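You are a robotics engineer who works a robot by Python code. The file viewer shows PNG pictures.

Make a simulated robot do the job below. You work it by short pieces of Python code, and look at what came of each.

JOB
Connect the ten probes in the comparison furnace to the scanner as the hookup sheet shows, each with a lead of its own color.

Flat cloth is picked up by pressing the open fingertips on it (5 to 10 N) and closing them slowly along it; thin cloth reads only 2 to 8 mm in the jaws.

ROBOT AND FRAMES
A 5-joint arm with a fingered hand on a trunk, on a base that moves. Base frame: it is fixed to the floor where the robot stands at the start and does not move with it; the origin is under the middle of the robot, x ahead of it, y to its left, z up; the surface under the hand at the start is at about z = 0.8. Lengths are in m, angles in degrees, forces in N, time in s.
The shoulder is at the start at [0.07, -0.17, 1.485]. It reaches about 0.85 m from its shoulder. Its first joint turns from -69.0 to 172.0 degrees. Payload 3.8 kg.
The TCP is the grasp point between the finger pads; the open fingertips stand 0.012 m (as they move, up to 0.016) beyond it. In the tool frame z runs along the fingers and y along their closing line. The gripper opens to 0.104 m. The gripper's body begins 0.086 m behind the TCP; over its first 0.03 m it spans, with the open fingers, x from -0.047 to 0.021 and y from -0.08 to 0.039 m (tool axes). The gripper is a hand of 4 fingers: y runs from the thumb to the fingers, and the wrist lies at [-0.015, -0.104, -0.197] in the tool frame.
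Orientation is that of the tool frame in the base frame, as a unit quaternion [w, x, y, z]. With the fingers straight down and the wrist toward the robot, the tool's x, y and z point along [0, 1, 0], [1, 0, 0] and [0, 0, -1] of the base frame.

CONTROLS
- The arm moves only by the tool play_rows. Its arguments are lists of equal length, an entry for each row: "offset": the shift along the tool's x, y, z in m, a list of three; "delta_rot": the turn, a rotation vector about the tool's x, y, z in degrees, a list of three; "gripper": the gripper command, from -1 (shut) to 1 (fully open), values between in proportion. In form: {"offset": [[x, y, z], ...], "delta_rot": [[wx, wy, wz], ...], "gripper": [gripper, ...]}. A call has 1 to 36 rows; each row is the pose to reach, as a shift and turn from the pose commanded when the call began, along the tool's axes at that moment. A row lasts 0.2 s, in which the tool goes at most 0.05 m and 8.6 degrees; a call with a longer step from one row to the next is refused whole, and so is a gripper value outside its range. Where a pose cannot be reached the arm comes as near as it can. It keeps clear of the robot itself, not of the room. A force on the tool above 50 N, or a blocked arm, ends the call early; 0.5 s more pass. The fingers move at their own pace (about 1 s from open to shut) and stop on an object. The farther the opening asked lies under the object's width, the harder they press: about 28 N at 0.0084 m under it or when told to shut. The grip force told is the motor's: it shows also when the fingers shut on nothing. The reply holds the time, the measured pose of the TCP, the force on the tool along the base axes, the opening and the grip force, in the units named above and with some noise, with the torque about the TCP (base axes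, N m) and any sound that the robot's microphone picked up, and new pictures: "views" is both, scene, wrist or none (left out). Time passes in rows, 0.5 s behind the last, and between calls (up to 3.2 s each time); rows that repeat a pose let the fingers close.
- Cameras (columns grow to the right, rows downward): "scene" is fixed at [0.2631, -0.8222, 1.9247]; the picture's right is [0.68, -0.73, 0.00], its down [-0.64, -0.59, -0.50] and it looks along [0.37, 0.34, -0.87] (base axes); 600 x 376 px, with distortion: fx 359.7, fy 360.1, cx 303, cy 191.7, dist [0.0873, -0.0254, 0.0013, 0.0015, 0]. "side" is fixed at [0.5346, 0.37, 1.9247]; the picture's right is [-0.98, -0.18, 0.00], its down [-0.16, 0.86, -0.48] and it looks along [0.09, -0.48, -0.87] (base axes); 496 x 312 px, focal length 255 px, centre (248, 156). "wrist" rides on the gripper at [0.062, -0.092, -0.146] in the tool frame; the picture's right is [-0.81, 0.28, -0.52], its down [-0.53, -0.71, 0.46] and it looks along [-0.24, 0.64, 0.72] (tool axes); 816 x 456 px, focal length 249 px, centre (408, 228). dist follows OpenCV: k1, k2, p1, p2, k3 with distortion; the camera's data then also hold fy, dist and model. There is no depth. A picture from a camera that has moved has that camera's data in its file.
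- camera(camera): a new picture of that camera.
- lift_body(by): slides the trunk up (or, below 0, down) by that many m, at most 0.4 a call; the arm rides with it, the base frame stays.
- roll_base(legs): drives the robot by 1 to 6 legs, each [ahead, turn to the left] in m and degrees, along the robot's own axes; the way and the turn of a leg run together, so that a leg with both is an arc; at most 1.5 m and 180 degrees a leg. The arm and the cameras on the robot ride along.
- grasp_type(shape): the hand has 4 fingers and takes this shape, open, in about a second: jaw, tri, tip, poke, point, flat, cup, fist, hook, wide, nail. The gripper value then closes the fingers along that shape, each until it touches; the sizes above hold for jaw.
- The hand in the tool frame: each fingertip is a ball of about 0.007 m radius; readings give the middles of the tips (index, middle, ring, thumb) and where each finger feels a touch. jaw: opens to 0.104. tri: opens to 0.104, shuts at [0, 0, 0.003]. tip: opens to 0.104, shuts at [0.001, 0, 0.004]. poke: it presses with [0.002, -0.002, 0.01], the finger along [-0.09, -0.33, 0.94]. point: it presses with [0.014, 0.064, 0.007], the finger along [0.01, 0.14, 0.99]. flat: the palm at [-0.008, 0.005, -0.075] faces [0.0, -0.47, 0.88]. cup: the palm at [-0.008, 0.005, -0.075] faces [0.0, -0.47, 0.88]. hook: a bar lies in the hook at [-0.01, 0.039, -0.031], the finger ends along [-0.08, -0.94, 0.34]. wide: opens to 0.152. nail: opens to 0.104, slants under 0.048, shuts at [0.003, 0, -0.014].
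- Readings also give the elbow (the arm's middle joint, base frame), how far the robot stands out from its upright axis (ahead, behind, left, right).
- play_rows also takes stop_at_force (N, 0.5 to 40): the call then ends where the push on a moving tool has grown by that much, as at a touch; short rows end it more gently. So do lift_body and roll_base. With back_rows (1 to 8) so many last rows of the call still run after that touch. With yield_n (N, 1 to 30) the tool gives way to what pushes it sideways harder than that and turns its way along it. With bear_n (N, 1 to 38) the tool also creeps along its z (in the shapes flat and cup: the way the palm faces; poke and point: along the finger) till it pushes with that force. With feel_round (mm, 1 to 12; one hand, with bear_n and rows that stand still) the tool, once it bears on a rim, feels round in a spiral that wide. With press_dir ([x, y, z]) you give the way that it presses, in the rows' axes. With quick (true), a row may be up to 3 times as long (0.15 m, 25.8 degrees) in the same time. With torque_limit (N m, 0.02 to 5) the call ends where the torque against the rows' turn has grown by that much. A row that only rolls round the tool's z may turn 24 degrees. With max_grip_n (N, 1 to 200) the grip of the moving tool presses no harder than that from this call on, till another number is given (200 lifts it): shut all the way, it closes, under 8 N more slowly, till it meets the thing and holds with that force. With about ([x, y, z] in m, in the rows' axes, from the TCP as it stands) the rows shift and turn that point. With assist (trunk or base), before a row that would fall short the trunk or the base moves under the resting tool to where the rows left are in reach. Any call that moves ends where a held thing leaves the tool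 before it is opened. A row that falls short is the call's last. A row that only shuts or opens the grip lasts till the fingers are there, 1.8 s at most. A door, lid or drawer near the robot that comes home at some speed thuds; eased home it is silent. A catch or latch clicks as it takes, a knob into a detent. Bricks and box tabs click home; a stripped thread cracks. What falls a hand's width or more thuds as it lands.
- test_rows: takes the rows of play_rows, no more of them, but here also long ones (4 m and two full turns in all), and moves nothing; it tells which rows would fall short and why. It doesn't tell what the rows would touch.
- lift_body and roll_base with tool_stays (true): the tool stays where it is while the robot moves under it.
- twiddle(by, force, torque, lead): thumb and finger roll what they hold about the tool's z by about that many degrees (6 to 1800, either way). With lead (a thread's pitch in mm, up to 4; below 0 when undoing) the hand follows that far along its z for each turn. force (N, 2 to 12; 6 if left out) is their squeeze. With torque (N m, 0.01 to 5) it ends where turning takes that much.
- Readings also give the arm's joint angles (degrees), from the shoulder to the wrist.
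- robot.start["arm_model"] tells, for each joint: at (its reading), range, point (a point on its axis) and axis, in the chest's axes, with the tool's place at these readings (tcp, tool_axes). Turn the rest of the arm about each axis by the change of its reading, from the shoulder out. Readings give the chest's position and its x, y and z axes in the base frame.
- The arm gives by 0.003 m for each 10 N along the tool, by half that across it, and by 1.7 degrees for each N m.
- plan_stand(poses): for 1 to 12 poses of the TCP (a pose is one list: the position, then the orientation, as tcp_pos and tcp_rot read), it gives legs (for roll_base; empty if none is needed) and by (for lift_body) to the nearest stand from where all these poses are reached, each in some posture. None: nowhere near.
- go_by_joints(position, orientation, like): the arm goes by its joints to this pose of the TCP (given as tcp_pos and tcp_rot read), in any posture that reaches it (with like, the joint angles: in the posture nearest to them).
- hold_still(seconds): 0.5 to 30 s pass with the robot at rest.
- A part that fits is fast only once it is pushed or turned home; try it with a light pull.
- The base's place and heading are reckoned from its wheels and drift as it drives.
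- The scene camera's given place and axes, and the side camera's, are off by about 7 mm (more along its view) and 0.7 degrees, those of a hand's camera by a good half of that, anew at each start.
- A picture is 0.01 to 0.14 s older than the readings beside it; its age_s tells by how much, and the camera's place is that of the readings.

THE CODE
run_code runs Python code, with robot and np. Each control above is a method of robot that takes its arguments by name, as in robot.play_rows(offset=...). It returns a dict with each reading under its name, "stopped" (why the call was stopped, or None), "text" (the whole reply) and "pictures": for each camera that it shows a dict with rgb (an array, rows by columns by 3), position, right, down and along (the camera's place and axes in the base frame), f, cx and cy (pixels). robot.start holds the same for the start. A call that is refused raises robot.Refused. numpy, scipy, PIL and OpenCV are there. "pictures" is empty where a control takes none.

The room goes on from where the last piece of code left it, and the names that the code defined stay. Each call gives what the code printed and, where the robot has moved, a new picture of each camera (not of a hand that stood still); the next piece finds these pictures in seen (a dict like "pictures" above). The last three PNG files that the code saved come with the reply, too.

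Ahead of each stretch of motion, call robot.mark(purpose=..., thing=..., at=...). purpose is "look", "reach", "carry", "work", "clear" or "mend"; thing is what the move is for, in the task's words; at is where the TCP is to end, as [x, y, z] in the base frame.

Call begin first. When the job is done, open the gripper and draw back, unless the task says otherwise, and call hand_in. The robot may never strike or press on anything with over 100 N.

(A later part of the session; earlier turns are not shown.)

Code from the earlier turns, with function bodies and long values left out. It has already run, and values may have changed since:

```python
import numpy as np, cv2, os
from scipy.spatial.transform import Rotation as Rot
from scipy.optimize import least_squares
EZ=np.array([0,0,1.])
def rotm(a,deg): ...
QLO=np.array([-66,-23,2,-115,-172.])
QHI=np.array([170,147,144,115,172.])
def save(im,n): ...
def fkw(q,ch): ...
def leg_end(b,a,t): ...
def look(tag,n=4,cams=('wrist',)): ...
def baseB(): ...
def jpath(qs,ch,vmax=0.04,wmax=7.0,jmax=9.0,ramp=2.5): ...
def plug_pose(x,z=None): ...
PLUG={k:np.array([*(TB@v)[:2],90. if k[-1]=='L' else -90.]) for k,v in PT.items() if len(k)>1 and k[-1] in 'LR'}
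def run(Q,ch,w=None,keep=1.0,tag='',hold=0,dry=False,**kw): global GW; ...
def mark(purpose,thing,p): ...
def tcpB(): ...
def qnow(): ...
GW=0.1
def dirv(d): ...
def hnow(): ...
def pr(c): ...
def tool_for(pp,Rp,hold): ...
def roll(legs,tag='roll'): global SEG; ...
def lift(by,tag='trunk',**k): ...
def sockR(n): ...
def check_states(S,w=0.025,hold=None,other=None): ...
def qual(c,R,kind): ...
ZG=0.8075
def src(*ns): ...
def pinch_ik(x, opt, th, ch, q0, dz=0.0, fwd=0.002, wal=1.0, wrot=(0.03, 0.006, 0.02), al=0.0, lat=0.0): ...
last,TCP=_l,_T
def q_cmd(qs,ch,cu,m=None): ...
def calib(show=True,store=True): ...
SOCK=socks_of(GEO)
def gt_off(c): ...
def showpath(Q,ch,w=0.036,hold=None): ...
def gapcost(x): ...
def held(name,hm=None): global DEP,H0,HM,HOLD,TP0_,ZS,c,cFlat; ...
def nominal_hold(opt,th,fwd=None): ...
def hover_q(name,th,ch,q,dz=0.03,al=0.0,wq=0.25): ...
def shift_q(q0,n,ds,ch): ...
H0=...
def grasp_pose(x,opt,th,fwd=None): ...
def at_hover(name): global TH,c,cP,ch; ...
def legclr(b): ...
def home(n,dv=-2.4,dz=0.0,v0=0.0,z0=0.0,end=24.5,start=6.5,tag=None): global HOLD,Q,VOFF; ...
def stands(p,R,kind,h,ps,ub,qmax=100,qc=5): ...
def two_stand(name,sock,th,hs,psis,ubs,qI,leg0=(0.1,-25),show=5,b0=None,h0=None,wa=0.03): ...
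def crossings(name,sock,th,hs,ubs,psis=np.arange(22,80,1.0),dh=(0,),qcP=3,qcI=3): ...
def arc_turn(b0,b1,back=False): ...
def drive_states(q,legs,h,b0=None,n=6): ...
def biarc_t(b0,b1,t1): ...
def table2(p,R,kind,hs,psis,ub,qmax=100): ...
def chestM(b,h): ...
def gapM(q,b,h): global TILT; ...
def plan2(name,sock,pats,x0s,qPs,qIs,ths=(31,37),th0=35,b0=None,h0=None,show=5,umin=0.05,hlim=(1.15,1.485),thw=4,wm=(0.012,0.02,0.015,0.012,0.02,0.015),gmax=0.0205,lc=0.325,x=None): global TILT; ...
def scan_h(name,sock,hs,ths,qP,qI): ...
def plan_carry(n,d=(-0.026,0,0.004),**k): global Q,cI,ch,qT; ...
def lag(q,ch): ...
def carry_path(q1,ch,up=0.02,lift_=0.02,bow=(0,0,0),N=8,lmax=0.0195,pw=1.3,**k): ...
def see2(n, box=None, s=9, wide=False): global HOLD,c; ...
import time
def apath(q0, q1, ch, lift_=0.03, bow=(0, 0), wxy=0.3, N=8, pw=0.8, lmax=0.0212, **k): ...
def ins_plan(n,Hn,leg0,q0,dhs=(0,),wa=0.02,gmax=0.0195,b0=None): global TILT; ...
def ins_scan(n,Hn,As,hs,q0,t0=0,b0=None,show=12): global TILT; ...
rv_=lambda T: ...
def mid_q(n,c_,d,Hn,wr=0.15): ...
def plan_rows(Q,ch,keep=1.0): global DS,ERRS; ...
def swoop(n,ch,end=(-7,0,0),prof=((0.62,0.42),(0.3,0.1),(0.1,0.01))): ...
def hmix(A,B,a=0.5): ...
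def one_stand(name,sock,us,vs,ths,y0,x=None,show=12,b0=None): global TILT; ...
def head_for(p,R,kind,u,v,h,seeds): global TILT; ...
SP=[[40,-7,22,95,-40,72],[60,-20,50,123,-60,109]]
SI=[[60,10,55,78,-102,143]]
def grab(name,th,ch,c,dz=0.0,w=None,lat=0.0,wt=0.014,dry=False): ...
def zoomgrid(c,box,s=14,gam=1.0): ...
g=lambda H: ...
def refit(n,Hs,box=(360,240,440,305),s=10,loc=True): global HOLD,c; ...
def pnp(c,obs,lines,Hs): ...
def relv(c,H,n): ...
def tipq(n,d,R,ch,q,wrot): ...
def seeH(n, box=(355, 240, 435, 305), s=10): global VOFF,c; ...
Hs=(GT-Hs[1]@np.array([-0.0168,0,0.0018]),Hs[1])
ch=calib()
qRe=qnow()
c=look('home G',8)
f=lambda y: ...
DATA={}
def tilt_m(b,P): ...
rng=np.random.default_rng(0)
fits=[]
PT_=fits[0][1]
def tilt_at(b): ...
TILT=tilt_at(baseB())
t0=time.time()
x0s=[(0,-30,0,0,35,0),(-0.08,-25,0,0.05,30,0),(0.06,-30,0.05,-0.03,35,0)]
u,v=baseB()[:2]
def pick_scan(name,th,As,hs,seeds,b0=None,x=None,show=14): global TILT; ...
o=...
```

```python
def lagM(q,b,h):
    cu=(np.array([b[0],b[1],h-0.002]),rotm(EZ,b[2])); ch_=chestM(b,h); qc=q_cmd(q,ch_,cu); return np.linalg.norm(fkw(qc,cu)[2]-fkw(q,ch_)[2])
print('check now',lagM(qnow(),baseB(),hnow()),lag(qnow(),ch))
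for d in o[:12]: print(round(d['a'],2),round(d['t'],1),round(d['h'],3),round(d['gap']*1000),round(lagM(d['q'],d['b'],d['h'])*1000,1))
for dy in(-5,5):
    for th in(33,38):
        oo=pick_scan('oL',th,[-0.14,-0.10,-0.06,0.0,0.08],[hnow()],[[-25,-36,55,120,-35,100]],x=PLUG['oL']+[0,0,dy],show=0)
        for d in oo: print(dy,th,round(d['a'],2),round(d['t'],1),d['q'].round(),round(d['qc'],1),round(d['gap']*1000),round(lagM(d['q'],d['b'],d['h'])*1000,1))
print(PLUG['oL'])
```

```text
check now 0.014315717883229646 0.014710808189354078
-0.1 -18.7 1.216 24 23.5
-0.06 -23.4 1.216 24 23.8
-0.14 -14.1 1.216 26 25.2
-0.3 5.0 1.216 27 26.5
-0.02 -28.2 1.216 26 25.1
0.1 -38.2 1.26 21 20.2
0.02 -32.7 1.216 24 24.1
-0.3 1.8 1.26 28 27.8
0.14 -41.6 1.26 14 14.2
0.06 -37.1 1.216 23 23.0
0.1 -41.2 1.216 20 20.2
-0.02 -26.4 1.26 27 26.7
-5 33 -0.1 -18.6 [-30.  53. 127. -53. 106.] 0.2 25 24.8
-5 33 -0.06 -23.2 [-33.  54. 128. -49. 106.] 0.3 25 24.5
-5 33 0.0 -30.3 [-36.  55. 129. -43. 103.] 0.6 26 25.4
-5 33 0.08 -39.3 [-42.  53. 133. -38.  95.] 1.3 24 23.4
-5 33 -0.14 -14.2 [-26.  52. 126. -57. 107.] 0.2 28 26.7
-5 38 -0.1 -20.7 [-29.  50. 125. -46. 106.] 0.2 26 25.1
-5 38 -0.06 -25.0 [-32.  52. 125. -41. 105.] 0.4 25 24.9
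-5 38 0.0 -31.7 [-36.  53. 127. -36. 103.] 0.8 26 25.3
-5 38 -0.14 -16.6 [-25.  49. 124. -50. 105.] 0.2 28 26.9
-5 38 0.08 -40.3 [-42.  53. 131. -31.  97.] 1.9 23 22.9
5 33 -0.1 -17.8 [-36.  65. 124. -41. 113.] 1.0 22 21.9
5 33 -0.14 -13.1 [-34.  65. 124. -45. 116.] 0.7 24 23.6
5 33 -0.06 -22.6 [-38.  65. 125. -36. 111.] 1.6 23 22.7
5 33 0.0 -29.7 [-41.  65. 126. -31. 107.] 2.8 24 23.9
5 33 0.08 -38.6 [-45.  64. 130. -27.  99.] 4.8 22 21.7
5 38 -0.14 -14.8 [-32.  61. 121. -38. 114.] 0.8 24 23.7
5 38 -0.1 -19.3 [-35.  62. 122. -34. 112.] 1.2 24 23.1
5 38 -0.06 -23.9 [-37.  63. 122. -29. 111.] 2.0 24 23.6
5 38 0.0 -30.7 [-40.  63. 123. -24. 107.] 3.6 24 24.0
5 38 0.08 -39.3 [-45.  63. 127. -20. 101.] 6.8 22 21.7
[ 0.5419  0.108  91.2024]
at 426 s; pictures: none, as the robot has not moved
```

```python
def gapcost(x):
    if 'gap' not in x: x['gap']=lagM(x['q'],x['b'],x['h']) if (np.minimum(x['q']-QLO,QHI-x['q'])>3).all() else 0.1
    return (max(x['gap']-0.017,0)/0.004)**2
t0=time.time()
o=pick_scan('oL',35,np.arange(0.06,0.27,0.04),[hnow(),1.26,1.30,1.34],[[-35,-40,50,120,-25,92]],show=12)
for d in o[:4]:
    print('from',end=' '); pr(d)
    ins_scan('F',nominal_hold('L',35),np.arange(-0.16,0.13,0.04),[d['h']],[0,52,90,-105,155],t0=35,b0=d['b'],show=3)
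print(time.time()-t0)
```

```text
a 0.140 t -35.7 h 1.340 b [ 0.136  0.232 27.348] q [-45.  38. 109. -10.  80.] k [ 0.8  1.  -1.1] ax [0.1 0.7 0.7] s 0.19 gap 16 qc 0.8 tot 5.1
a 0.100 t -32.9 h 1.340 b [ 0.107  0.205 30.193] q [-42.  38. 107. -11.  82.] k [ 0.8  0.9 -0.9] ax [0.1 0.8 0.6] s 0.19 gap 20 qc 0.6 tot 5.2
a 0.180 t -38.4 h 1.340 b [ 0.166  0.256 24.605] q [-48.  38. 110.  -8.  77.] k [-0.8 -1.1  1.2] ax [-0.2 -0.7 -0.7] s 0.19 gap 12 qc 1.0 tot 5.8
a 0.100 t -35.5 h 1.300 b [ 0.108  0.204 27.527] q [-44.  44. 116. -17.  86.] k [-1.  -1.3  1.1] ax [ 0.1 -0.8 -0.6] s 0.18 gap 20 qc 1.0 tot 5.8
a 0.140 t -38.6 h 1.300 b [ 0.138  0.229 24.416] q [-47.  44. 117. -16.  83.] k [-1.  -1.5  1.3] ax [ 0.  -0.8 -0.6] s 0.18 gap 15 qc 1.4 tot 6.0
a 0.180 t -41.6 h 1.300 b [ 0.169  0.252 21.418] q [-50.  43. 119. -14.  80.] k [-1.  -1.7  1.6] ax [-0.  -0.8 -0.6] s 0.19 gap 9 qc 1.8 tot 6.8
a 0.060 t -29.9 h 1.340 b [ 0.078  0.178 33.15 ] q [-39.  39. 106. -13.  85.] k [ 0.8  0.8 -0.8] ax [0.  0.8 0.6] s 0.19 gap 24 qc 0.5 tot 6.8
a 0.100 t -38.2 h 1.260 b [ 0.109  0.202 24.816] q [-45.  50. 124. -23.  90.] k [-1.2 -2.   1.4] ax [ 0.2 -0.9 -0.5] s 0.16 gap 20 qc 1.8 tot 6.9
a 0.140 t -41.6 h 1.260 b [ 0.14   0.226 21.469] q [-48.  50. 125. -22.  87.] k [-1.3 -2.3  1.7] ax [ 0.2 -0.9 -0.5] s 0.17 gap 14 qc 2.4 tot 7.3
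a 0.100 t -41.2 h 1.216 b [ 0.111  0.2   21.816] q [-45.  58. 132. -29.  97.] k [-1.6 -3.   1.8] ax [ 0.5 -0.8 -0.2] s 0.15 gap 20 qc 3.4 tot 7.9
a 0.060 t -37.1 h 1.216 b [ 0.081  0.175 25.972] q [-42.  59. 130. -31. 100.] k [-1.4 -2.7  1.5] ax [ 0.5 -0.8 -0.2] s 0.14 gap 23 qc 2.5 tot 8.1
a 0.060 t -32.3 h 1.300 b [ 0.079  0.177 30.765] q [-41.  44. 114. -19.  89.] k [ 0.9  1.2 -0.9] ax [-0.1  0.8  0.5] s 0.17 gap 25 qc 0.8 tot 8.3
from a 0.140 t -35.7 h 1.340 b [ 0.136  0.232 27.348] q [-45.  38. 109. -10.  80.] k [ 0.8  1.  -1.1] ax [0.1 0.7 0.7] s 0.19 gap 16 qc 0.8 tot 5.1
0.361 a 0.040 t 34.7 h 1.340 b [ 0.164  0.259 62.064] q [ -16.   48.   91. -100.  166.] k [ 0.1 -1.   0.9] ax [0.7 0.7 0. ] s 0.17 gap 23 qc 2.5 tot 6.7
0.397 a 0.000 t 36.9 h 1.340 b [ 0.136  0.232 64.242] q [-11.  48.  84. -98. 164.] k [ 0.   1.  -0.9] ax [-0.7 -0.7 -0.1] s 0.17 gap 24 qc 1.3 tot 7.0
0.433 a -0.040 t 39.4 h 1.340 b [ 0.109  0.203 66.782] q [ -6.  48.  77. -95. 162.] k [ 0.2  1.  -0.9] ax [-0.8 -0.6 -0.1] s 0.16 gap 26 qc 0.8 tot 8.8
from a 0.100 t -32.9 h 1.340 b [ 0.107  0.205 30.193] q [-42.  38. 107. -11.  82.] k [ 0.8  0.9 -0.9] ax [0.1 0.8 0.6] s 0.19 gap 20 qc 0.6 tot 5.2
0.325 a 0.120 t 29.5 h 1.340 b [ 0.191  0.289 59.692] q [-20.  48.  95. -99. 168.] k [ 0.2 -0.9  1. ] ax [0.7 0.7 0. ] s 0.18 gap 11 qc 3.8 tot 6.0
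0.362 a 0.080 t 31.6 h 1.340 b [ 0.161  0.262 61.791] q [-16.  48.  90. -99. 166.] k [ 0.1 -1.   0.9] ax [0.7 0.7 0. ] s 0.17 gap 23 qc 2.3 tot 6.5
0.398 a 0.040 t 33.8 h 1.340 b [ 0.133  0.234 64.019] q [-10.  48.  84. -97. 163.] k [ 0.   1.  -0.9] ax [-0.7 -0.7 -0.1] s 0.17 gap 25 qc 1.2 tot 7.0
from a 0.180 t -38.4 h 1.340 b [ 0.166  0.256 24.605] q [-48.  38. 110.  -8.  77.] k [-0.8 -1.1  1.2] ax [-0.2 -0.7 -0.7] s 0.19 gap 12 qc 1.0 tot 5.8
0.36 a 0.000 t 37.7 h 1.340 b [ 0.166  0.256 62.345] q [ -16.   48.   91. -100.  166.] k [ 0.1 -1.   0.9] ax [0.7 0.7 0. ] s 0.17 gap 22 qc 2.7 tot 6.8
0.396 a -0.040 t 39.9 h 1.340 b [ 0.138  0.229 64.474] q [-11.  48.  84. -98. 164.] k [ 0.   1.  -0.9] ax [-0.7 -0.7 -0.1] s 0.17 gap 24 qc 1.4 tot 7.2
0.432 a -0.080 t 42.4 h 1.340 b [ 0.112  0.2   66.971] q [ -6.  48.  77. -96. 162.] k [ 0.2  1.  -0.9] ax [-0.8 -0.6 -0.1] s 0.16 gap 26 qc 0.8 tot 8.8
from a 0.100 t -35.5 h 1.300 b [ 0.108  0.204 27.527] q [-44.  44. 116. -17.  86.] k [-1.  -1.3  1.1] ax [ 0.1 -0.8 -0.6] s 0.18 gap 20 qc 1.0 tot 5.8
0.36 a 0.080 t 31.7 h 1.300 b [ 0.165  0.258 59.178] q [ -13.   49.   97. -106.  162.] k [ 0.1 -1.1  0.9] ax [0.8 0.6 0.1] s 0.18 gap 19 qc 1.2 tot 3.7
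0.397 a 0.040 t 33.9 h 1.300 b [ 0.136  0.231 61.475] q [  -8.   49.   90. -104.  160.] k [-0.1 -1.1  0.8] ax [0.8 0.6 0.2] s 0.18 gap 21 qc 0.7 tot 3.8
0.434 a 0.000 t 36.6 h 1.300 b [ 0.108  0.204 64.097] q [  -3.   49.   83. -101.  158.] k [ 0.2  1.1 -0.8] ax [-0.8 -0.6 -0.2] s 0.17 gap 22 qc 0.7 tot 4.6
2.432121515274048
at 426 s; pictures: none, as the robot has not moved
```

```python
SP=[[25,-45,44,117,-17,85],[40,-7,22,95,-40,72],[55,-20,50,123,-60,109],[25,-10,5,110,-45,50]]; SI=[[60,-5,52,88,-104,156]]
for u,v in((0.139,0.228),(0.123,0.215),(0.155,0.24)):
    print('hub',u,v)
    for h in(1.24,1.26,1.28,1.30):
        s=f' h {h:.2f}'
        for nm,so in(('oL','F'),('b2L','B'),('y3L','A')):
            a=head_for(*grasp_pose(PLUG[nm],'L',35),'pick',u,v,h,SP); b=head_for(*tool_for(SOCK[so]-[0.006,0,0],sockR(so),nominal_hold('L',35)),'ins',u,v,h,SI)
            s+=' | '+' '.join('     --      ' if x is None else f"{x['b'][2]:3.0f}({x['qc']:4.1f},{x['gap']*1000:2.0f})" for x in(a,b))
        print(s)
```

```text
hub 0.139 0.228
 h 1.24 |  20( 3.4,15)      --       |  46( 3.8,29)      --       |  30( 3.3, 7)      --      
 h 1.26 |  21( 2.5,15)  59( 3.2,18) |  44( 2.8,27)  55( 4.1,20) |  30( 3.0, 6)      --      
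 h 1.28 |  23( 1.9,15)  61( 1.6,19) |  42( 1.8,26)  56( 2.5,21) |  30( 1.7, 6)  60( 4.0,21)
 h 1.30 |  24( 1.4,15)  62( 0.7,21) |  41( 0.1,25)  57( 1.3,22) |  30( 0.9, 7)  61( 2.5,21)
hub 0.123 0.215
 h 1.24 |  22( 2.9,18)  60( 3.9,18) |  51( 2.8,26)      --       |  29( 3.3, 4)      --      
 h 1.26 |  23( 2.2,18)  61( 2.3,19) |  48( 2.3,26)  57( 3.2,20) |  28( 3.0, 3)      --      
 h 1.28 |  25( 1.6,18)  62( 1.1,20) |  46( 1.5,25)  58( 1.8,21) |  29( 1.6, 3)  62( 3.0,20)
 h 1.30 |  26( 1.2,18)  63( 0.6,21) |  44( 0.8,23)  58( 1.0,22) |  29( 0.8, 4)  63( 1.6,21)
hub 0.155 0.24
 h 1.24 |  18( 4.0,12)      --       |  42( 4.6,30)      --       |  32( 3.3,10)      --      
 h 1.26 |  20( 2.9,11)  58( 3.9,17) |  40( 3.2,29)      --       |  31( 3.3, 8)      --      
 h 1.28 |  21( 2.1,12)  59( 2.3,18) |  39( 0.1,28)  55( 3.5,20) |  31( 2.1, 9)      --      
 h 1.30 |  23( 1.6,12)  61( 1.1,20) |  38( 0.1,27)  56( 1.9,21) |  31( 1.2, 9)  60( 3.6,21)
at 426 s; pictures: none, as the robot has not moved
```

```python
NAME='oL'; TH=35
cP=pick_scan('oL',35,[0.132],[1.29],[[-35,-40,50,120,-25,92]])[0]; chP=chestM(cP['b'],cP['h'])
cI=ins_scan('F',nominal_hold('L',35),[0.0],[1.29],[0,52,90,-105,155],t0=35,b0=cP['b'])[0]
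qH=hover_q(NAME,TH,chP,cP['q'],dz=0.034,al=-0.012); print('hover',qH.round())
HOLD=Hs
Q0=shift_q(qRe,'G',[(7,0.8,0.6),(3,0.3,0.2),(3,0.3,0.2),(0,0.5,4),(-7,2,13),(-24,8,24),(-48,18,30)],ch)
Q=Q0[:3]+list(jpath(Q0[2:],ch,vmax=0.02,ramp=2)); W=[0,0]+[0.028]*(len(Q)-2)
showpath(Q[3:],ch,0.028); run(Q,ch,w=W,keep=0.6,dry=True); print(ERRS)
ch2=chestM(baseB(),1.29); Q2=apath(Q[-1],qH,ch2,lift_=0.02); print([fkw(q,ch2)[2].round(2).tolist() for q in Q2[1::2]],np.round(Q2[1::3]).tolist(),check_states([(q,ch2) for q in Q2]),[round(lagM(q,baseB(),1.29)*1000) for q in Q2])
S=[(qH,chestM(np.array(leg_end(baseB(),cP['a']*s,cP['t']*s)),1.29)) for s in np.linspace(0,1,7)]; print(check_states(S,0.03),[fkw(*s)[2].round(3).tolist() for s in S],[round(lagM(qH,np.array(leg_end(baseB(),cP['a']*s,cP['t']*s)),1.29)*1000) for s in np.linspace(0,1,7)])
```

```text
a 0.132 t -38.8 h 1.290 b [ 0.132  0.223 24.303] q [-47.  45. 119. -18.  84.] k [-1.1 -1.6  1.4] ax [ 0.1 -0.8 -0.6] s 0.18 gap 16 qc 1.5 tot 6.1
0.404 a 0.000 t 37.3 h 1.290 b [ 0.132  0.223 61.577] q [  -6.   49.   91. -105.  158.] k [-0.1 -1.2  0.8] ax [0.8 0.6 0.2] s 0.18 gap 20 qc 0.9 tot 3.9
hover [-51.  63. 129. -31.  94.]
[[0.85, 0.15, 0.86], [0.83, 0.16, 0.88], [0.81, 0.17, 0.88]]
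[[12.0, 54.0, 75.0, -103.0, 148.0], [8.0, 54.0, 87.0, -114.0, 150.0]]
6 rows gear 0.002 plug G bench 0.051 arm 0.13 max gap 0.012
dry ok 9 (np.float64(0.015366563626866602), np.float64(0.8111111943324822))
[12, 12, 12, 12, 11, 10, 8, 7, 7]
[[0.81, 0.17, 0.95], [0.8, 0.18, 0.94], [0.79, 0.2, 0.93], [0.77, 0.21, 0.92], [0.79, 0.24, 0.9], [0.8, 0.27, 0.9], [0.8, 0.31, 0.89], [0.78, 0.34, 0.89], [0.75, 0.36, 0.89], [0.71, 0.38, 0.9], [0.66, 0.39, 0.9], [0.72, 0.38, 0.9], [0.76, 0.36, 0.89], [0.79, 0.34, 0.89], [0.8, 0.3, 0.89], [0.8, 0.27, 0.89], [0.78, 0.25, 0.89], [0.73, 0.24, 0.88], [0.71, 0.3, 0.84], [0.69, 0.34, 0.82], [0.65, 0.38, 0.81], [0.61, 0.42, 0.81], [0.55, 0.44, 0.83], [0.49, 0.43, 0.86], [0.43, 0.39, 0.86], [0.43, 0.34, 0.85], [0.43, 0.31, 0.85], [0.44, 0.29, 0.84], [0.45, 0.28, 0.84]] [[6.0, 55.0, 90.0, -111.0, 148.0], [5.0, 54.0, 93.0, -109.0, 130.0], [7.0, 50.0, 93.0, -109.0, 108.0], [2.0, 52.0, 93.0, -86.0, 108.0], [-4.0, 53.0, 93.0, -63.0, 108.0], [-10.0, 55.0, 93.0, -39.0, 108.0], [-16.0, 56.0, 94.0, -16.0, 108.0], [-18.0, 57.0, 93.0, -8.0, 107.0], [-11.0, 55.0, 93.0, -31.0, 102.0], [-4.0, 53.0, 92.0, -55.0, 98.0], [3.0, 50.0, 91.0, -80.0, 93.0], [10.0, 47.0, 90.0, -104.0, 89.0], [7.0, 39.0, 93.0, -96.0, 90.0], [0.0, 34.0, 98.0, -76.0, 93.0], [-8.0, 29.0, 103.0, -54.0, 97.0], [-18.0, 25.0, 110.0, -33.0, 100.0], [-34.0, 26.0, 120.0, -21.0, 101.0], [-43.0, 43.0, 125.0, -24.0, 98.0], [-49.0, 58.0, 128.0, -29.0, 95.0]] gear 0.064 plug C bench -0.002 arm 0.12 [8, 7, 6, 6, 5, 5, 4, 4, 4, 5, 6, 7, 9, 10, 11, 14, 16, 18, 19, 18, 18, 18, 18, 19, 19, 18, 16, 13, 12, 11, 10, 8, 7, 6, 5, 6, 8, 10, 11, 14, 16, 18, 19, 20, 20, 20, 17, 12, 7, 5, 4, 4, 4, 4, 3, 3, 3, 3]
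gear 0.242 plug H bench 0.031 arm 0.22 [[0.447, 0.278, 0.843], [0.468, 0.255, 0.844], [0.489, 0.228, 0.844], [0.508, 0.199, 0.844], [0.523, 0.167, 0.844], [0.534, 0.133, 0.844], [0.542, 0.097, 0.844]] [3, 5, 8, 10, 12, 13, 13]
at 426 s; pictures: scene, wrist, side
```

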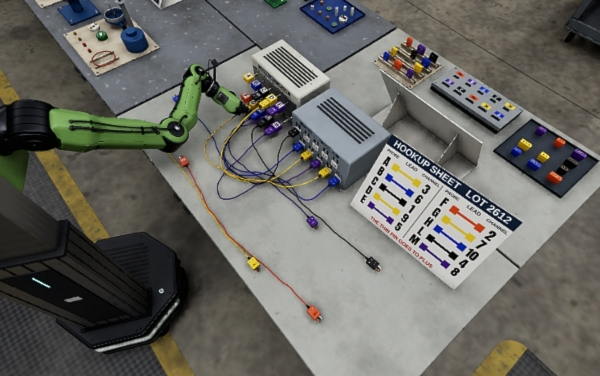

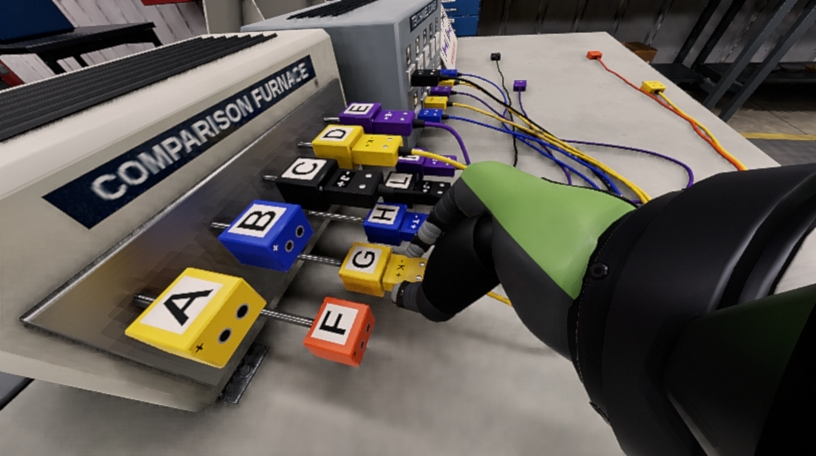

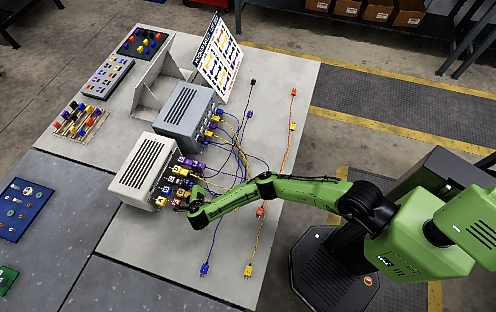

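```python
qH=hover_q(NAME,TH,chP,cP['q'],dz=0.032,al=-0.008,wq=0.6); print('hover',qH.round(),Rot.from_matrix(fkw(qH,chP)[3]@grasp_pose(PLUG[NAME],'L',TH)[1].T).as_rotvec(degrees=True).round(1))
def pos_q(P,ql,ch,wq=0.3):
    return least_squares(lambda q:np.r_[(fkw(q,ch)[2]-P)*3000,(q-ql)*wq,np.maximum(np.maximum(QLO+7-q,q-QHI+7),0)*2],ql,x_scale=5).x
Q0=shift_q(qRe,'G',[(7,0.8,0.6),(3,0.3,0.2),(3,0.3,0.2),(0,0.5,4),(-7,2,13)],ch); p0=fkw(qRe,ch)[2]
for d,s_ in(((-24,9,23),0.05),((-50,22,28),0.14)): Q0.append(pos_q(p0+np.array(d)/1000,Q0[4]+(qH-Q0[4])*s_,ch))
Q=Q0[:3]+list(jpath(Q0[2:],ch,vmax=0.02,ramp=2)); W=[0,0]+[0.028]*(len(Q)-2)
showpath(Q[3:],ch,0.028); print([check_states([(q,ch)],0.028)[5:18] for q in Q[3:]])
mark('clear','yellow lead at probe G',fkw(Q[-1],ch)[2])
r=run(Q,ch,w=W,keep=0.6,tag='leave G')
if r is not None and not r['stopped']:
    mark('reach','orange lead for probe F',fkw(qH,chP)[2])
    lift(1.29-hnow()); ch=calib()
    Q=apath(qnow(),qH,ch,lift_=0.02); showpath(Q,ch,0.03); run(Q,ch,keep=0.3,dry=True); print(ERRS)
```

```text
hover [-50.  62. 127. -25.  87.] [-9.4 -0.  11.1]
[[0.85, 0.15, 0.86], [0.82, 0.16, 0.88], [0.81, 0.17, 0.88]]
[[11.0, 54.0, 76.0, -104.0, 148.0], [0.0, 57.0, 94.0, -107.0, 139.0]]
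6 rows gear 0.004 plug G bench 0.054 arm 0.14 max gap 0.012
['-0.001 plug G', '0.004 plug G ', '0.013 plug G ', '0.018 plug G ', '0.022 plug G ', '0.024 plug G ']
[leave G] 9 rows; miss mm [-0.6 -0.3  1.6] deg [-0.1  -0.05 -0.  ]
tcpB [0.8088 0.1688 0.8784] q [   0.2   57.4   94.2 -108.2  138.9] F [ 0.3248 -0.1566 -0.2   ] w 0.0283 ff 0.0 base [ 0.039  0.134 63.054] tilt [ 1.61 -0.31] stop None
tcpB [0.8076 0.169  0.9508] q [   0.    57.4   94.6 -108.5  139.1] F [ 0.6219 -0.115   0.3   ] w 0.0283 ff 0.1 base [ 0.039  0.134 63.054] tilt [ 1.63 -0.31] stop None
Traceback (most recent call last):
  File "code427", line 12, in <module>
    lift(1.29-hnow()); ch=calib()
                          ~~~~~^^
  File "code97", line 11, in calib
    if store and not last.get('kept') and not last['stopped']: keep_state(); last['kept']=1
                                                               ~~~~~~~~~~^^
  File "code94", line 3, in keep_state
    DATA.append(dict(cmd=CAL['cmd'],act=tcpB(),ch=CAL['ch'],cu=chU(),q=qnow().copy(),read=jq(last),tag=last['tag'],F=last['wrist_force']))
    ^^^^^^^^^^^
AttributeError: 'dict' object has no attribute 'append'
at 430 s; pictures: scene, wrist, side
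```

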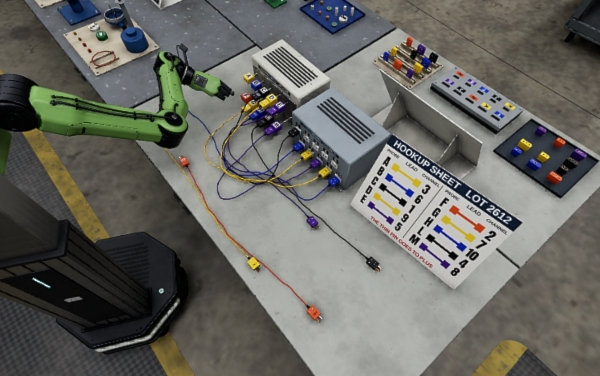

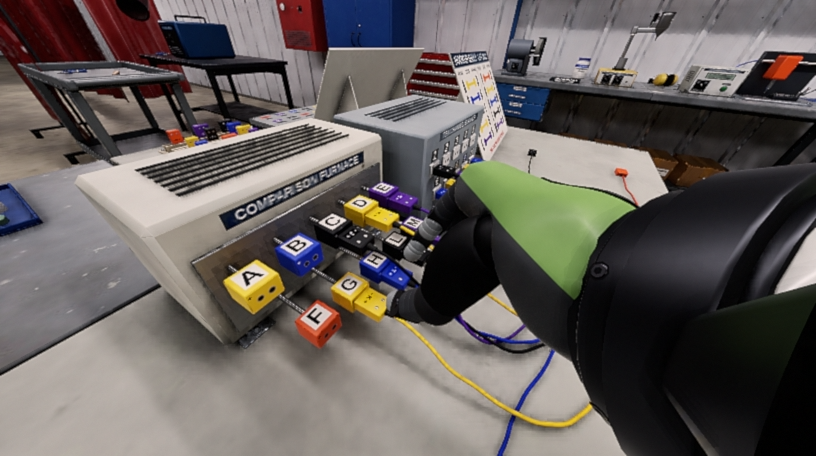

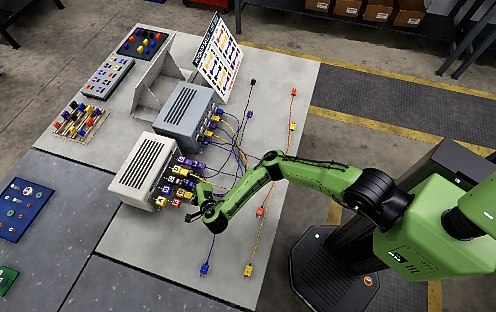

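```python
TDATA=DATA; DATA=[]
import types,dis
def names_of(co):
    s=set(i.argval for i in dis.get_instructions(co) if i.opname=='LOAD_GLOBAL')
    for c_ in co.co_consts:
        if isinstance(c_,types.CodeType): s|=names_of(c_)
    return s
use={}
for n_,f_ in list(globals().items()):
    fs=[f_] if isinstance(f_,types.FunctionType) else [m_ for m_ in vars(f_).values() if isinstance(m_,types.FunctionType)] if isinstance(f_,type) and f_.__module__==__name__ else []
    for ff_ in fs:
        if not ff_.__code__.co_filename.startswith('code'): continue
        for g_ in names_of(ff_.__code__): use.setdefault(g_,[]).append(n_)
for n_ in ['ray','obs','lines','k','g','s','o','f','T','H','P','S','res','legs','zt','u','v','a','b','d','x','y','m','rng','fits','key','tl','A','Rb','pm','ct','old','vs','ims','img','out','Hs','H1','H2','Hp','Hc','HR','Hj','FE','SP','SI','GV','DS','q0','q1','R0','R1','Rt','Qa','Q0','Q2','p0','P0','e_','l0','l1','l2','o0','o1','o2','tipq','pnp','refit','relv','swoop','hmix','Ls','Vv','cR','dB','plan']:
    if n_ in use: print(n_,type(globals().get(n_)).__name__,use[n_])
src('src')
```

```text
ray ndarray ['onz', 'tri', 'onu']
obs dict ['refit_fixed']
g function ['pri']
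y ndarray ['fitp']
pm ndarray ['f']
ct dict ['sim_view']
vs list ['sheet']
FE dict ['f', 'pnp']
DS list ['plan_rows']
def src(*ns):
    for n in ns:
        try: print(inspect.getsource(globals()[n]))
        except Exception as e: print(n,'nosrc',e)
at 430 s; pictures: none, as the robot has not moved
```

```python
import linecache,ast
def restore(name):
    found=None
    for i in range(0,600):
        L_=linecache.getlines(f'code{i}')
        if not L_: continue
        try: tree=ast.parse(''.join(L_))
        except Exception: continue
        for nd in tree.body:
            if isinstance(nd,ast.FunctionDef) and nd.name==name: found=(i,nd,''.join(L_))
    if found: print('restored from',found[0]); exec(compile(ast.Module([found[1]],[]),f'code{found[0]}','exec'),globals()); src(name)
    else: print('not found',name)
restore('ray')
defs=set()
for i in range(0,600):
    L_=linecache.getlines(f'code{i}')
    if L_:
        try: defs|={nd.name for nd in ast.parse(''.join(L_)).body if isinstance(nd,(ast.FunctionDef,ast.ClassDef))}
        except Exception: pass
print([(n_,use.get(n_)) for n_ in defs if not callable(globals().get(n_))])
ch=calib()
for wq in(0.1,0.25):
    qH=hover_q(NAME,TH,chP,cP['q'],dz=0.028,al=-0.004,wq=wq); print('hover',qH.round(),Rot.from_matrix(fkw(qH,chP)[3]@grasp_pose(PLUG[NAME],'L',TH)[1].T).as_rotvec(degrees=True).round(1))
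qH=hover_q(NAME,TH,chP,cP['q'],dz=0.028,al=-0.004,wq=0.15)
Q=apath(qnow(),qH,ch,lift_=0.02); showpath(Q,ch,0.03); run(Q,ch,keep=0.3,dry=True); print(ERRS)
S=[(qH,chestM(np.array(leg_end(baseB(),cP['a']*s,cP['t']*s)),1.29)) for s in np.linspace(0,1,7)]; print(check_states(S,0.03),[fkw(*s)[2].round(3).tolist() for s in S])
```

```text
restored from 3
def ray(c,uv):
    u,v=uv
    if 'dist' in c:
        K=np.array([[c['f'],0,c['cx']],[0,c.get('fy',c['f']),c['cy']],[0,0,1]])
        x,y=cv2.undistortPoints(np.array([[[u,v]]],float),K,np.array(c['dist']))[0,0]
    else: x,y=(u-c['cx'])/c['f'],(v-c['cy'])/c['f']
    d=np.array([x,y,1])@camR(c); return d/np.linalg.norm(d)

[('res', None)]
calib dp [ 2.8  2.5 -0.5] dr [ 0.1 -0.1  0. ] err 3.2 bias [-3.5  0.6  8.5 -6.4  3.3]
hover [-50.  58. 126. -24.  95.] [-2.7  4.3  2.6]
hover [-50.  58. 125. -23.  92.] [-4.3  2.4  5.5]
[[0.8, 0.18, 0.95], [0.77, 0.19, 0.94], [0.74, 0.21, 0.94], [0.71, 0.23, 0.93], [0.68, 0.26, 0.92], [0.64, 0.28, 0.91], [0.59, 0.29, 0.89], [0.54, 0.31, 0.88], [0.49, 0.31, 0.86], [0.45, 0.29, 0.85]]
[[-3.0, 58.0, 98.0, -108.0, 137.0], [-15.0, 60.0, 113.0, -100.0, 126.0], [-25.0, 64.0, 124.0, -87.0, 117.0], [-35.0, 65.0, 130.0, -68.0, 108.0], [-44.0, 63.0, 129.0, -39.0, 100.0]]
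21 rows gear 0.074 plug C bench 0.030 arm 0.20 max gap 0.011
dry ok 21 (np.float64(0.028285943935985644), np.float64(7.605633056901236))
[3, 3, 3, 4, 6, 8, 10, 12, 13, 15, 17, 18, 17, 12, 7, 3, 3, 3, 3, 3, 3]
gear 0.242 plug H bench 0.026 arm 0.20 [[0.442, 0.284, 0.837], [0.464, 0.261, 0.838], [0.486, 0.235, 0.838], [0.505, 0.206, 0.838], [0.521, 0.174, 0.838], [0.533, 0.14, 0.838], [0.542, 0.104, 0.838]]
at 430 s; pictures: scene, wrist, side
```

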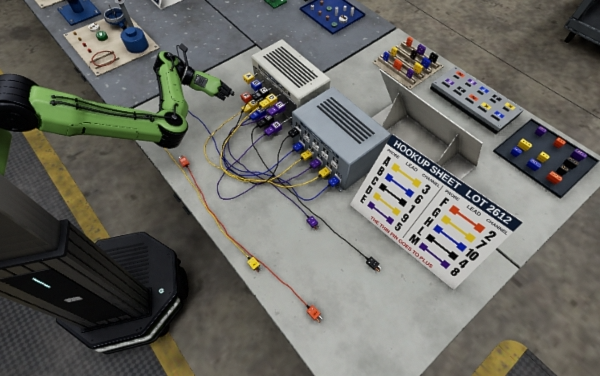

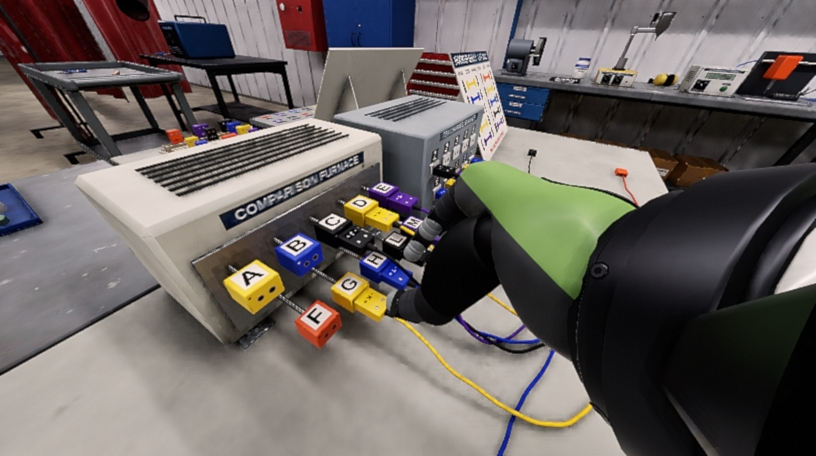

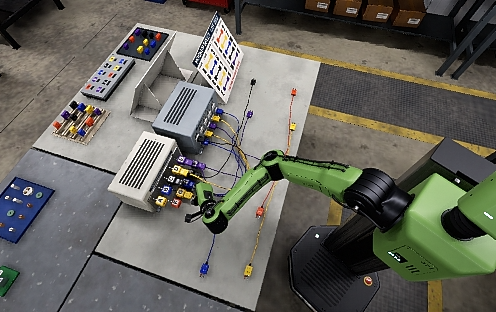

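```python
qH=hover_q(NAME,TH,chP,cP['q'],dz=0.036,al=-0.004,wq=0.15); print(qH.round())
Q=apath(qnow(),qH,ch,lift_=0.02)
r=run(Q,ch,w=0.030,keep=0.3,tag='to oL')
if r is not None and not r['stopped']:
    roll([(cP['a'],cP['t'])]); print(cP['b'])
    at_hover(NAME)
```

```text
[-50.  61. 128. -29.  96.]
[to oL] 20 rows; miss mm [ 1.6 -0.8  1.3] deg [-0.09 -0.2  -0.06]
tcpB [0.4468 0.2857 0.85  ] q [-50.   61.5 128.6 -29.2  96.6] F [-0.7508 -0.4078 -0.5   ] w 0.0283 ff 0.1 base [ 0.039  0.134 63.154] tilt [ 1.6  -0.32] stop None
tcpB [0.5517 0.1042 0.8431] q [-50.   60.8 125.9 -25.7  96.5] F [ 0.3962  0.0554 -0.7   ] w 0.0283 ff 0.0 base [ 0.139  0.224 24.654] tilt [ 1.18 -0.17] stop None
[ 0.1324  0.2232 24.3026]
too few sockets []
oL [ 0.5434  0.1116 86.3595] sd [0.07 0.08 0.17] rms 0.048 seen 0.33 moved [ 1.5  3.6 -4.8]
calib dp [-0.4  1.  -0.3] dr [0.1 0.1 0. ] err 8.8 bias [ 0.2 -3.9  1.3 -1.5 -4.4]
GT from plug [ 8.1 -5.7 32.6]
theta 32 [-46.  44. 121. -24.  83.] [1.  0.3 3.8]
theta 35 [-47.  45. 119. -19.  85.] [1.  0.2 4.2]
theta 38 [-47.  45. 117. -14.  87.] [0.9 0.1 4.5]
at 436 s; pictures: scene, wrist, side, a.png
```

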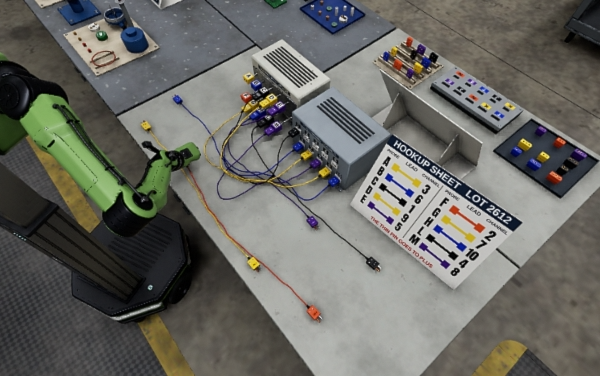

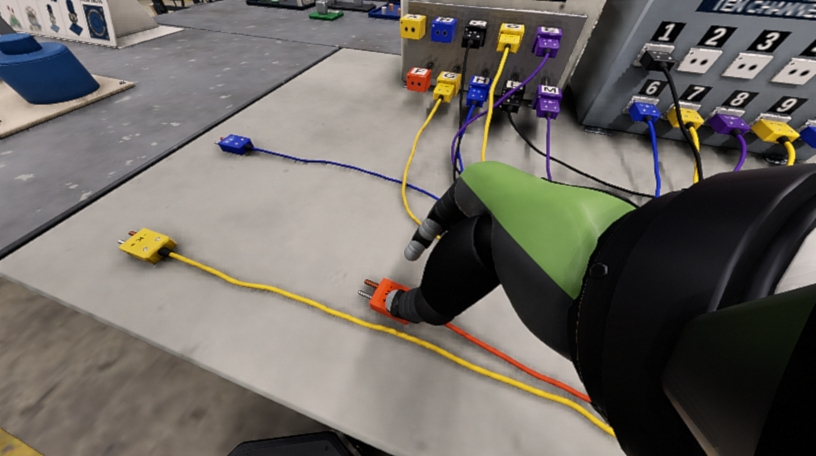

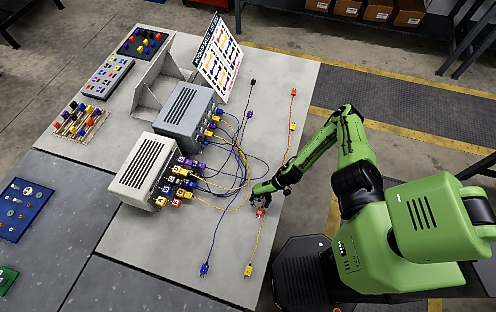

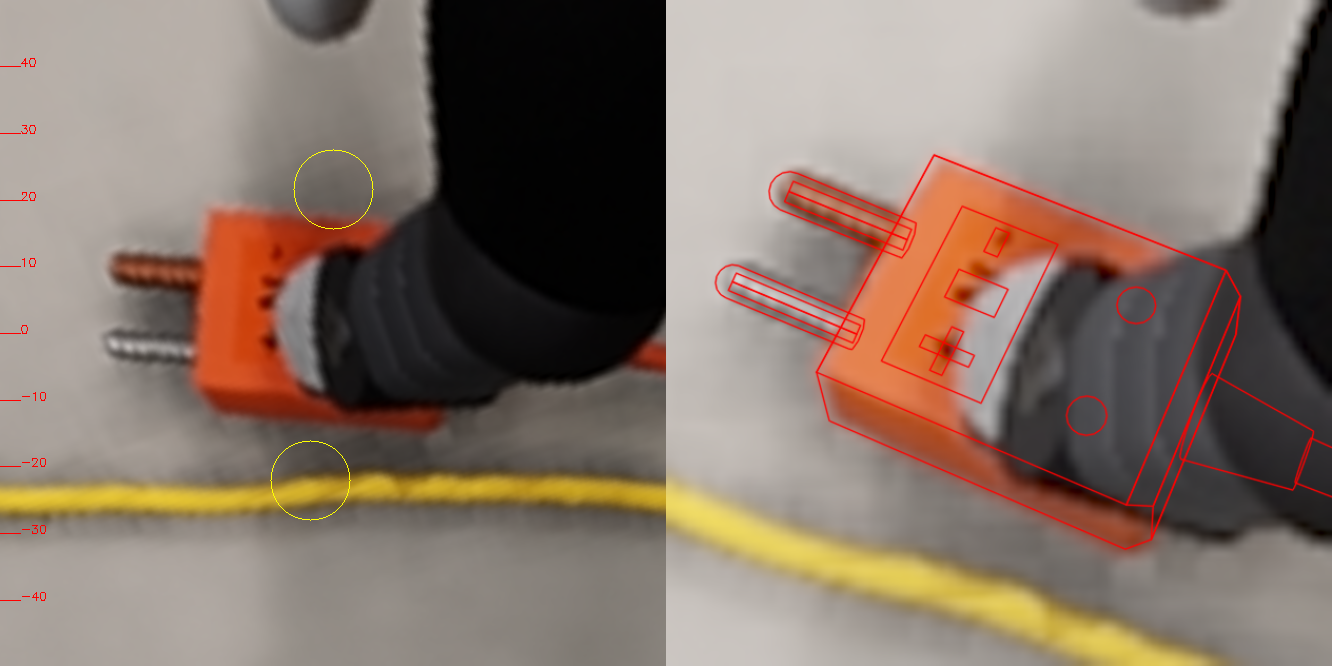

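```python
def down_to(name,th,ch,c,pts,w=None,close=False,wt=0.014,vmax=0.011,tag=None,keep=1.0):
    # pts: (al,lat,dz) in m from the pinch pose
    o=gt_off(c); x=PLUG[name]-[o[0],o[1],0]; q=qnow(); qs=[q]; w=GW if w is None else w
    for al,lat,z in pts:
        q,e,rv=pinch_ik(x,name[-1],th,ch,q,z-o[2],al=al,lat=lat,wrot=(0.03,wt,0.02) if z<0.015 else (0.02,0.012,0.02)); qs.append(q)
    print('end',q.round(),e.round(1),rv.round(1)); Q=list(jpath(qs,ch,vmax=vmax,wmax=5,jmax=6,ramp=2.0)) if vmax else qs[1:]; n=len(Q)
    return run(Q+[Q[-1]],ch,tag=tag or 'pinch '+name,w=[w]*n+[0.0 if close else w],keep=keep)
mark('reach','orange lead for probe F',[*PLUG[NAME][:2],ZG])
r=down_to(NAME,TH,ch,c,[(-0.002,-0.003,0.02),(0,-0.0008,0.009)],tag='down oL')
at_hover(NAME)
ft=np.array(last['fingertips'])[[0,3]]; p_,R_=tcpB(); tips=p_+ft@R_.T; pp_,Rp_=plug_pose(PLUG[NAME]); print('tips in plug',((tips-pp_)@Rp_*1000).round(1))
```

```text
end [-47.  47. 123. -25.  87.] [ 0.1 -0.1 -0.1] [2.5 2.3 3.2]
[down oL] 7 rows; miss mm [ 0.8 -0.4 -0.9] deg [-0.03  0.12 -0.02]
tcpB [0.5451 0.1114 0.8184] q [-47.1  46.7 123.1 -25.3  87.2] F [ 0.4238 -0.1427 -0.2   ] w 0.0283 ff 0.1 base [ 0.139  0.224 24.654] tilt [ 1.2  -0.17] stop None
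too few sockets []
oL [ 0.5427  0.1115 86.4234] sd [0.07 0.07 0.19] rms 0.044 seen 0.51 moved [-0.7 -0.1  0.1]
calib dp [-0.8  2.   0. ] dr [ 0.1 -0.   0. ] err 11.9 bias [ 0.3 -3.5  0.5 -0.5 -4. ]
GT from plug [2.5 1.8 8. ]
theta 32 [-47.  44. 121. -23.  83.] [1.1 0.3 4.1]
theta 35 [-47.  45. 119. -18.  85.] [1.1 0.3 4.6]
theta 38 [-47.  46. 117. -13.  87.] [1.  0.1 4.9]
tips in plug [[-15.  -23.9   9.4]
 [-16.7  19.8  11. ]]
at 438 s; pictures: scene, wrist, side, a.png
```

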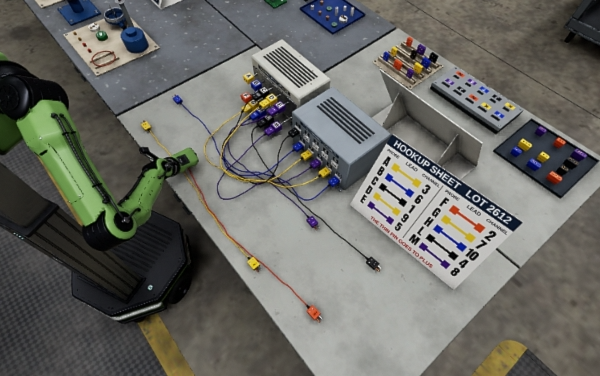

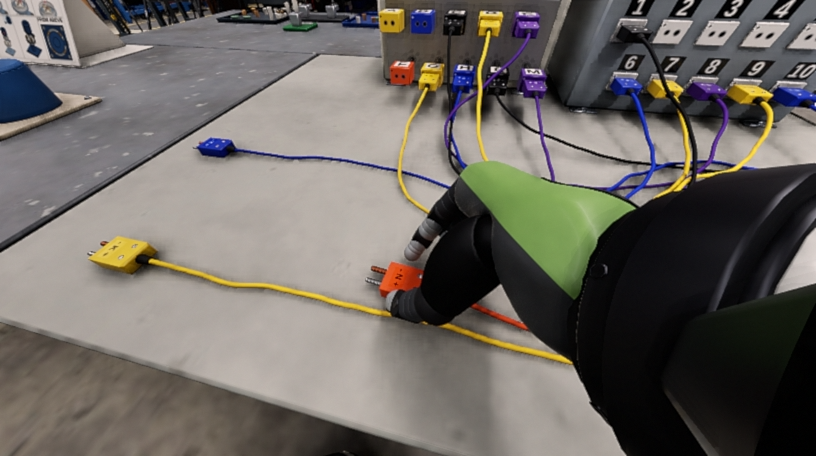

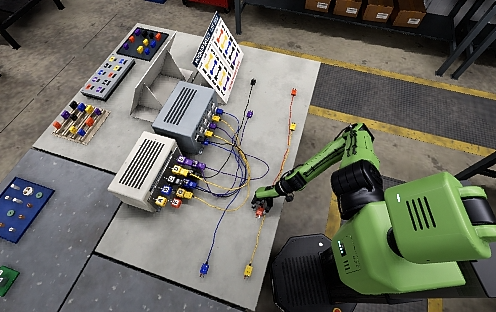

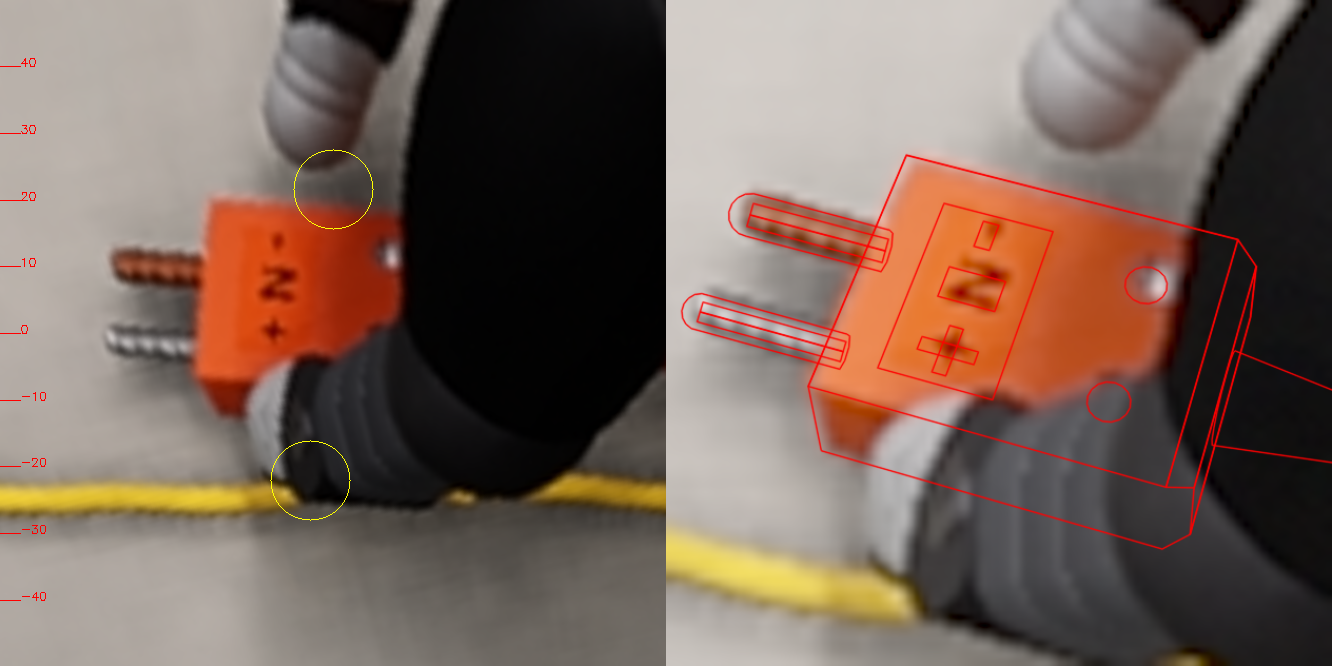

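```python
r=down_to(NAME,TH,ch,c,[(-0.0003,-0.0018,0.0052),(-0.0005,-0.0033,0.0028),(-0.0008,-0.005,0.0009)],close=True,vmax=0,wt=0.016)
c=look('pinched '+NAME,8); PLUG[NAME]=PLUG[NAME]+[0.005,0,3]; held(NAME); print('theta eff',np.degrees(np.arcsin(H0[1][2,0])))
save(zoomgrid(c,(355,245,435,320),s=14,gam=0.8),'b.png')
```

```text
end [-46.  45. 120. -21.  87.] [ 0.1 -0.1 -0.1] [1.9 0.9 2.7]
[pinch oL] 4 rows; miss mm [-2.3  0.4  1.5] deg [0.22 0.23 0.08]
tcpB [0.5454 0.111  0.8128] q [-46.6  45.3 120.8 -22.   87. ] F [-1.4972  0.5986  3.    ] w 0.0183 ff 27.9 base [ 0.139  0.224 24.654] tilt [ 1.18 -0.17] stop None
['touch: [[0.0009, 0.0126, 0.0038], -, -, [0.0023, -0.0132, 0.0031]]']
too few sockets []
oL [ 0.5453  0.1124 84.0605] sd [0.07 0.07 0.18] rms 0.042 seen 0.43 moved [-2.4  0.8 -5.4]
pinch in plug axes [-16.9  -0.1   4.4] skew 3.2 touches in plug [[-15.3, -12.6, 4.7], [-15.9, 13.2, 5.9]]
theta eff 34.309917279596206
at 440 s; pictures: scene, wrist, side, a.png, b.png
```

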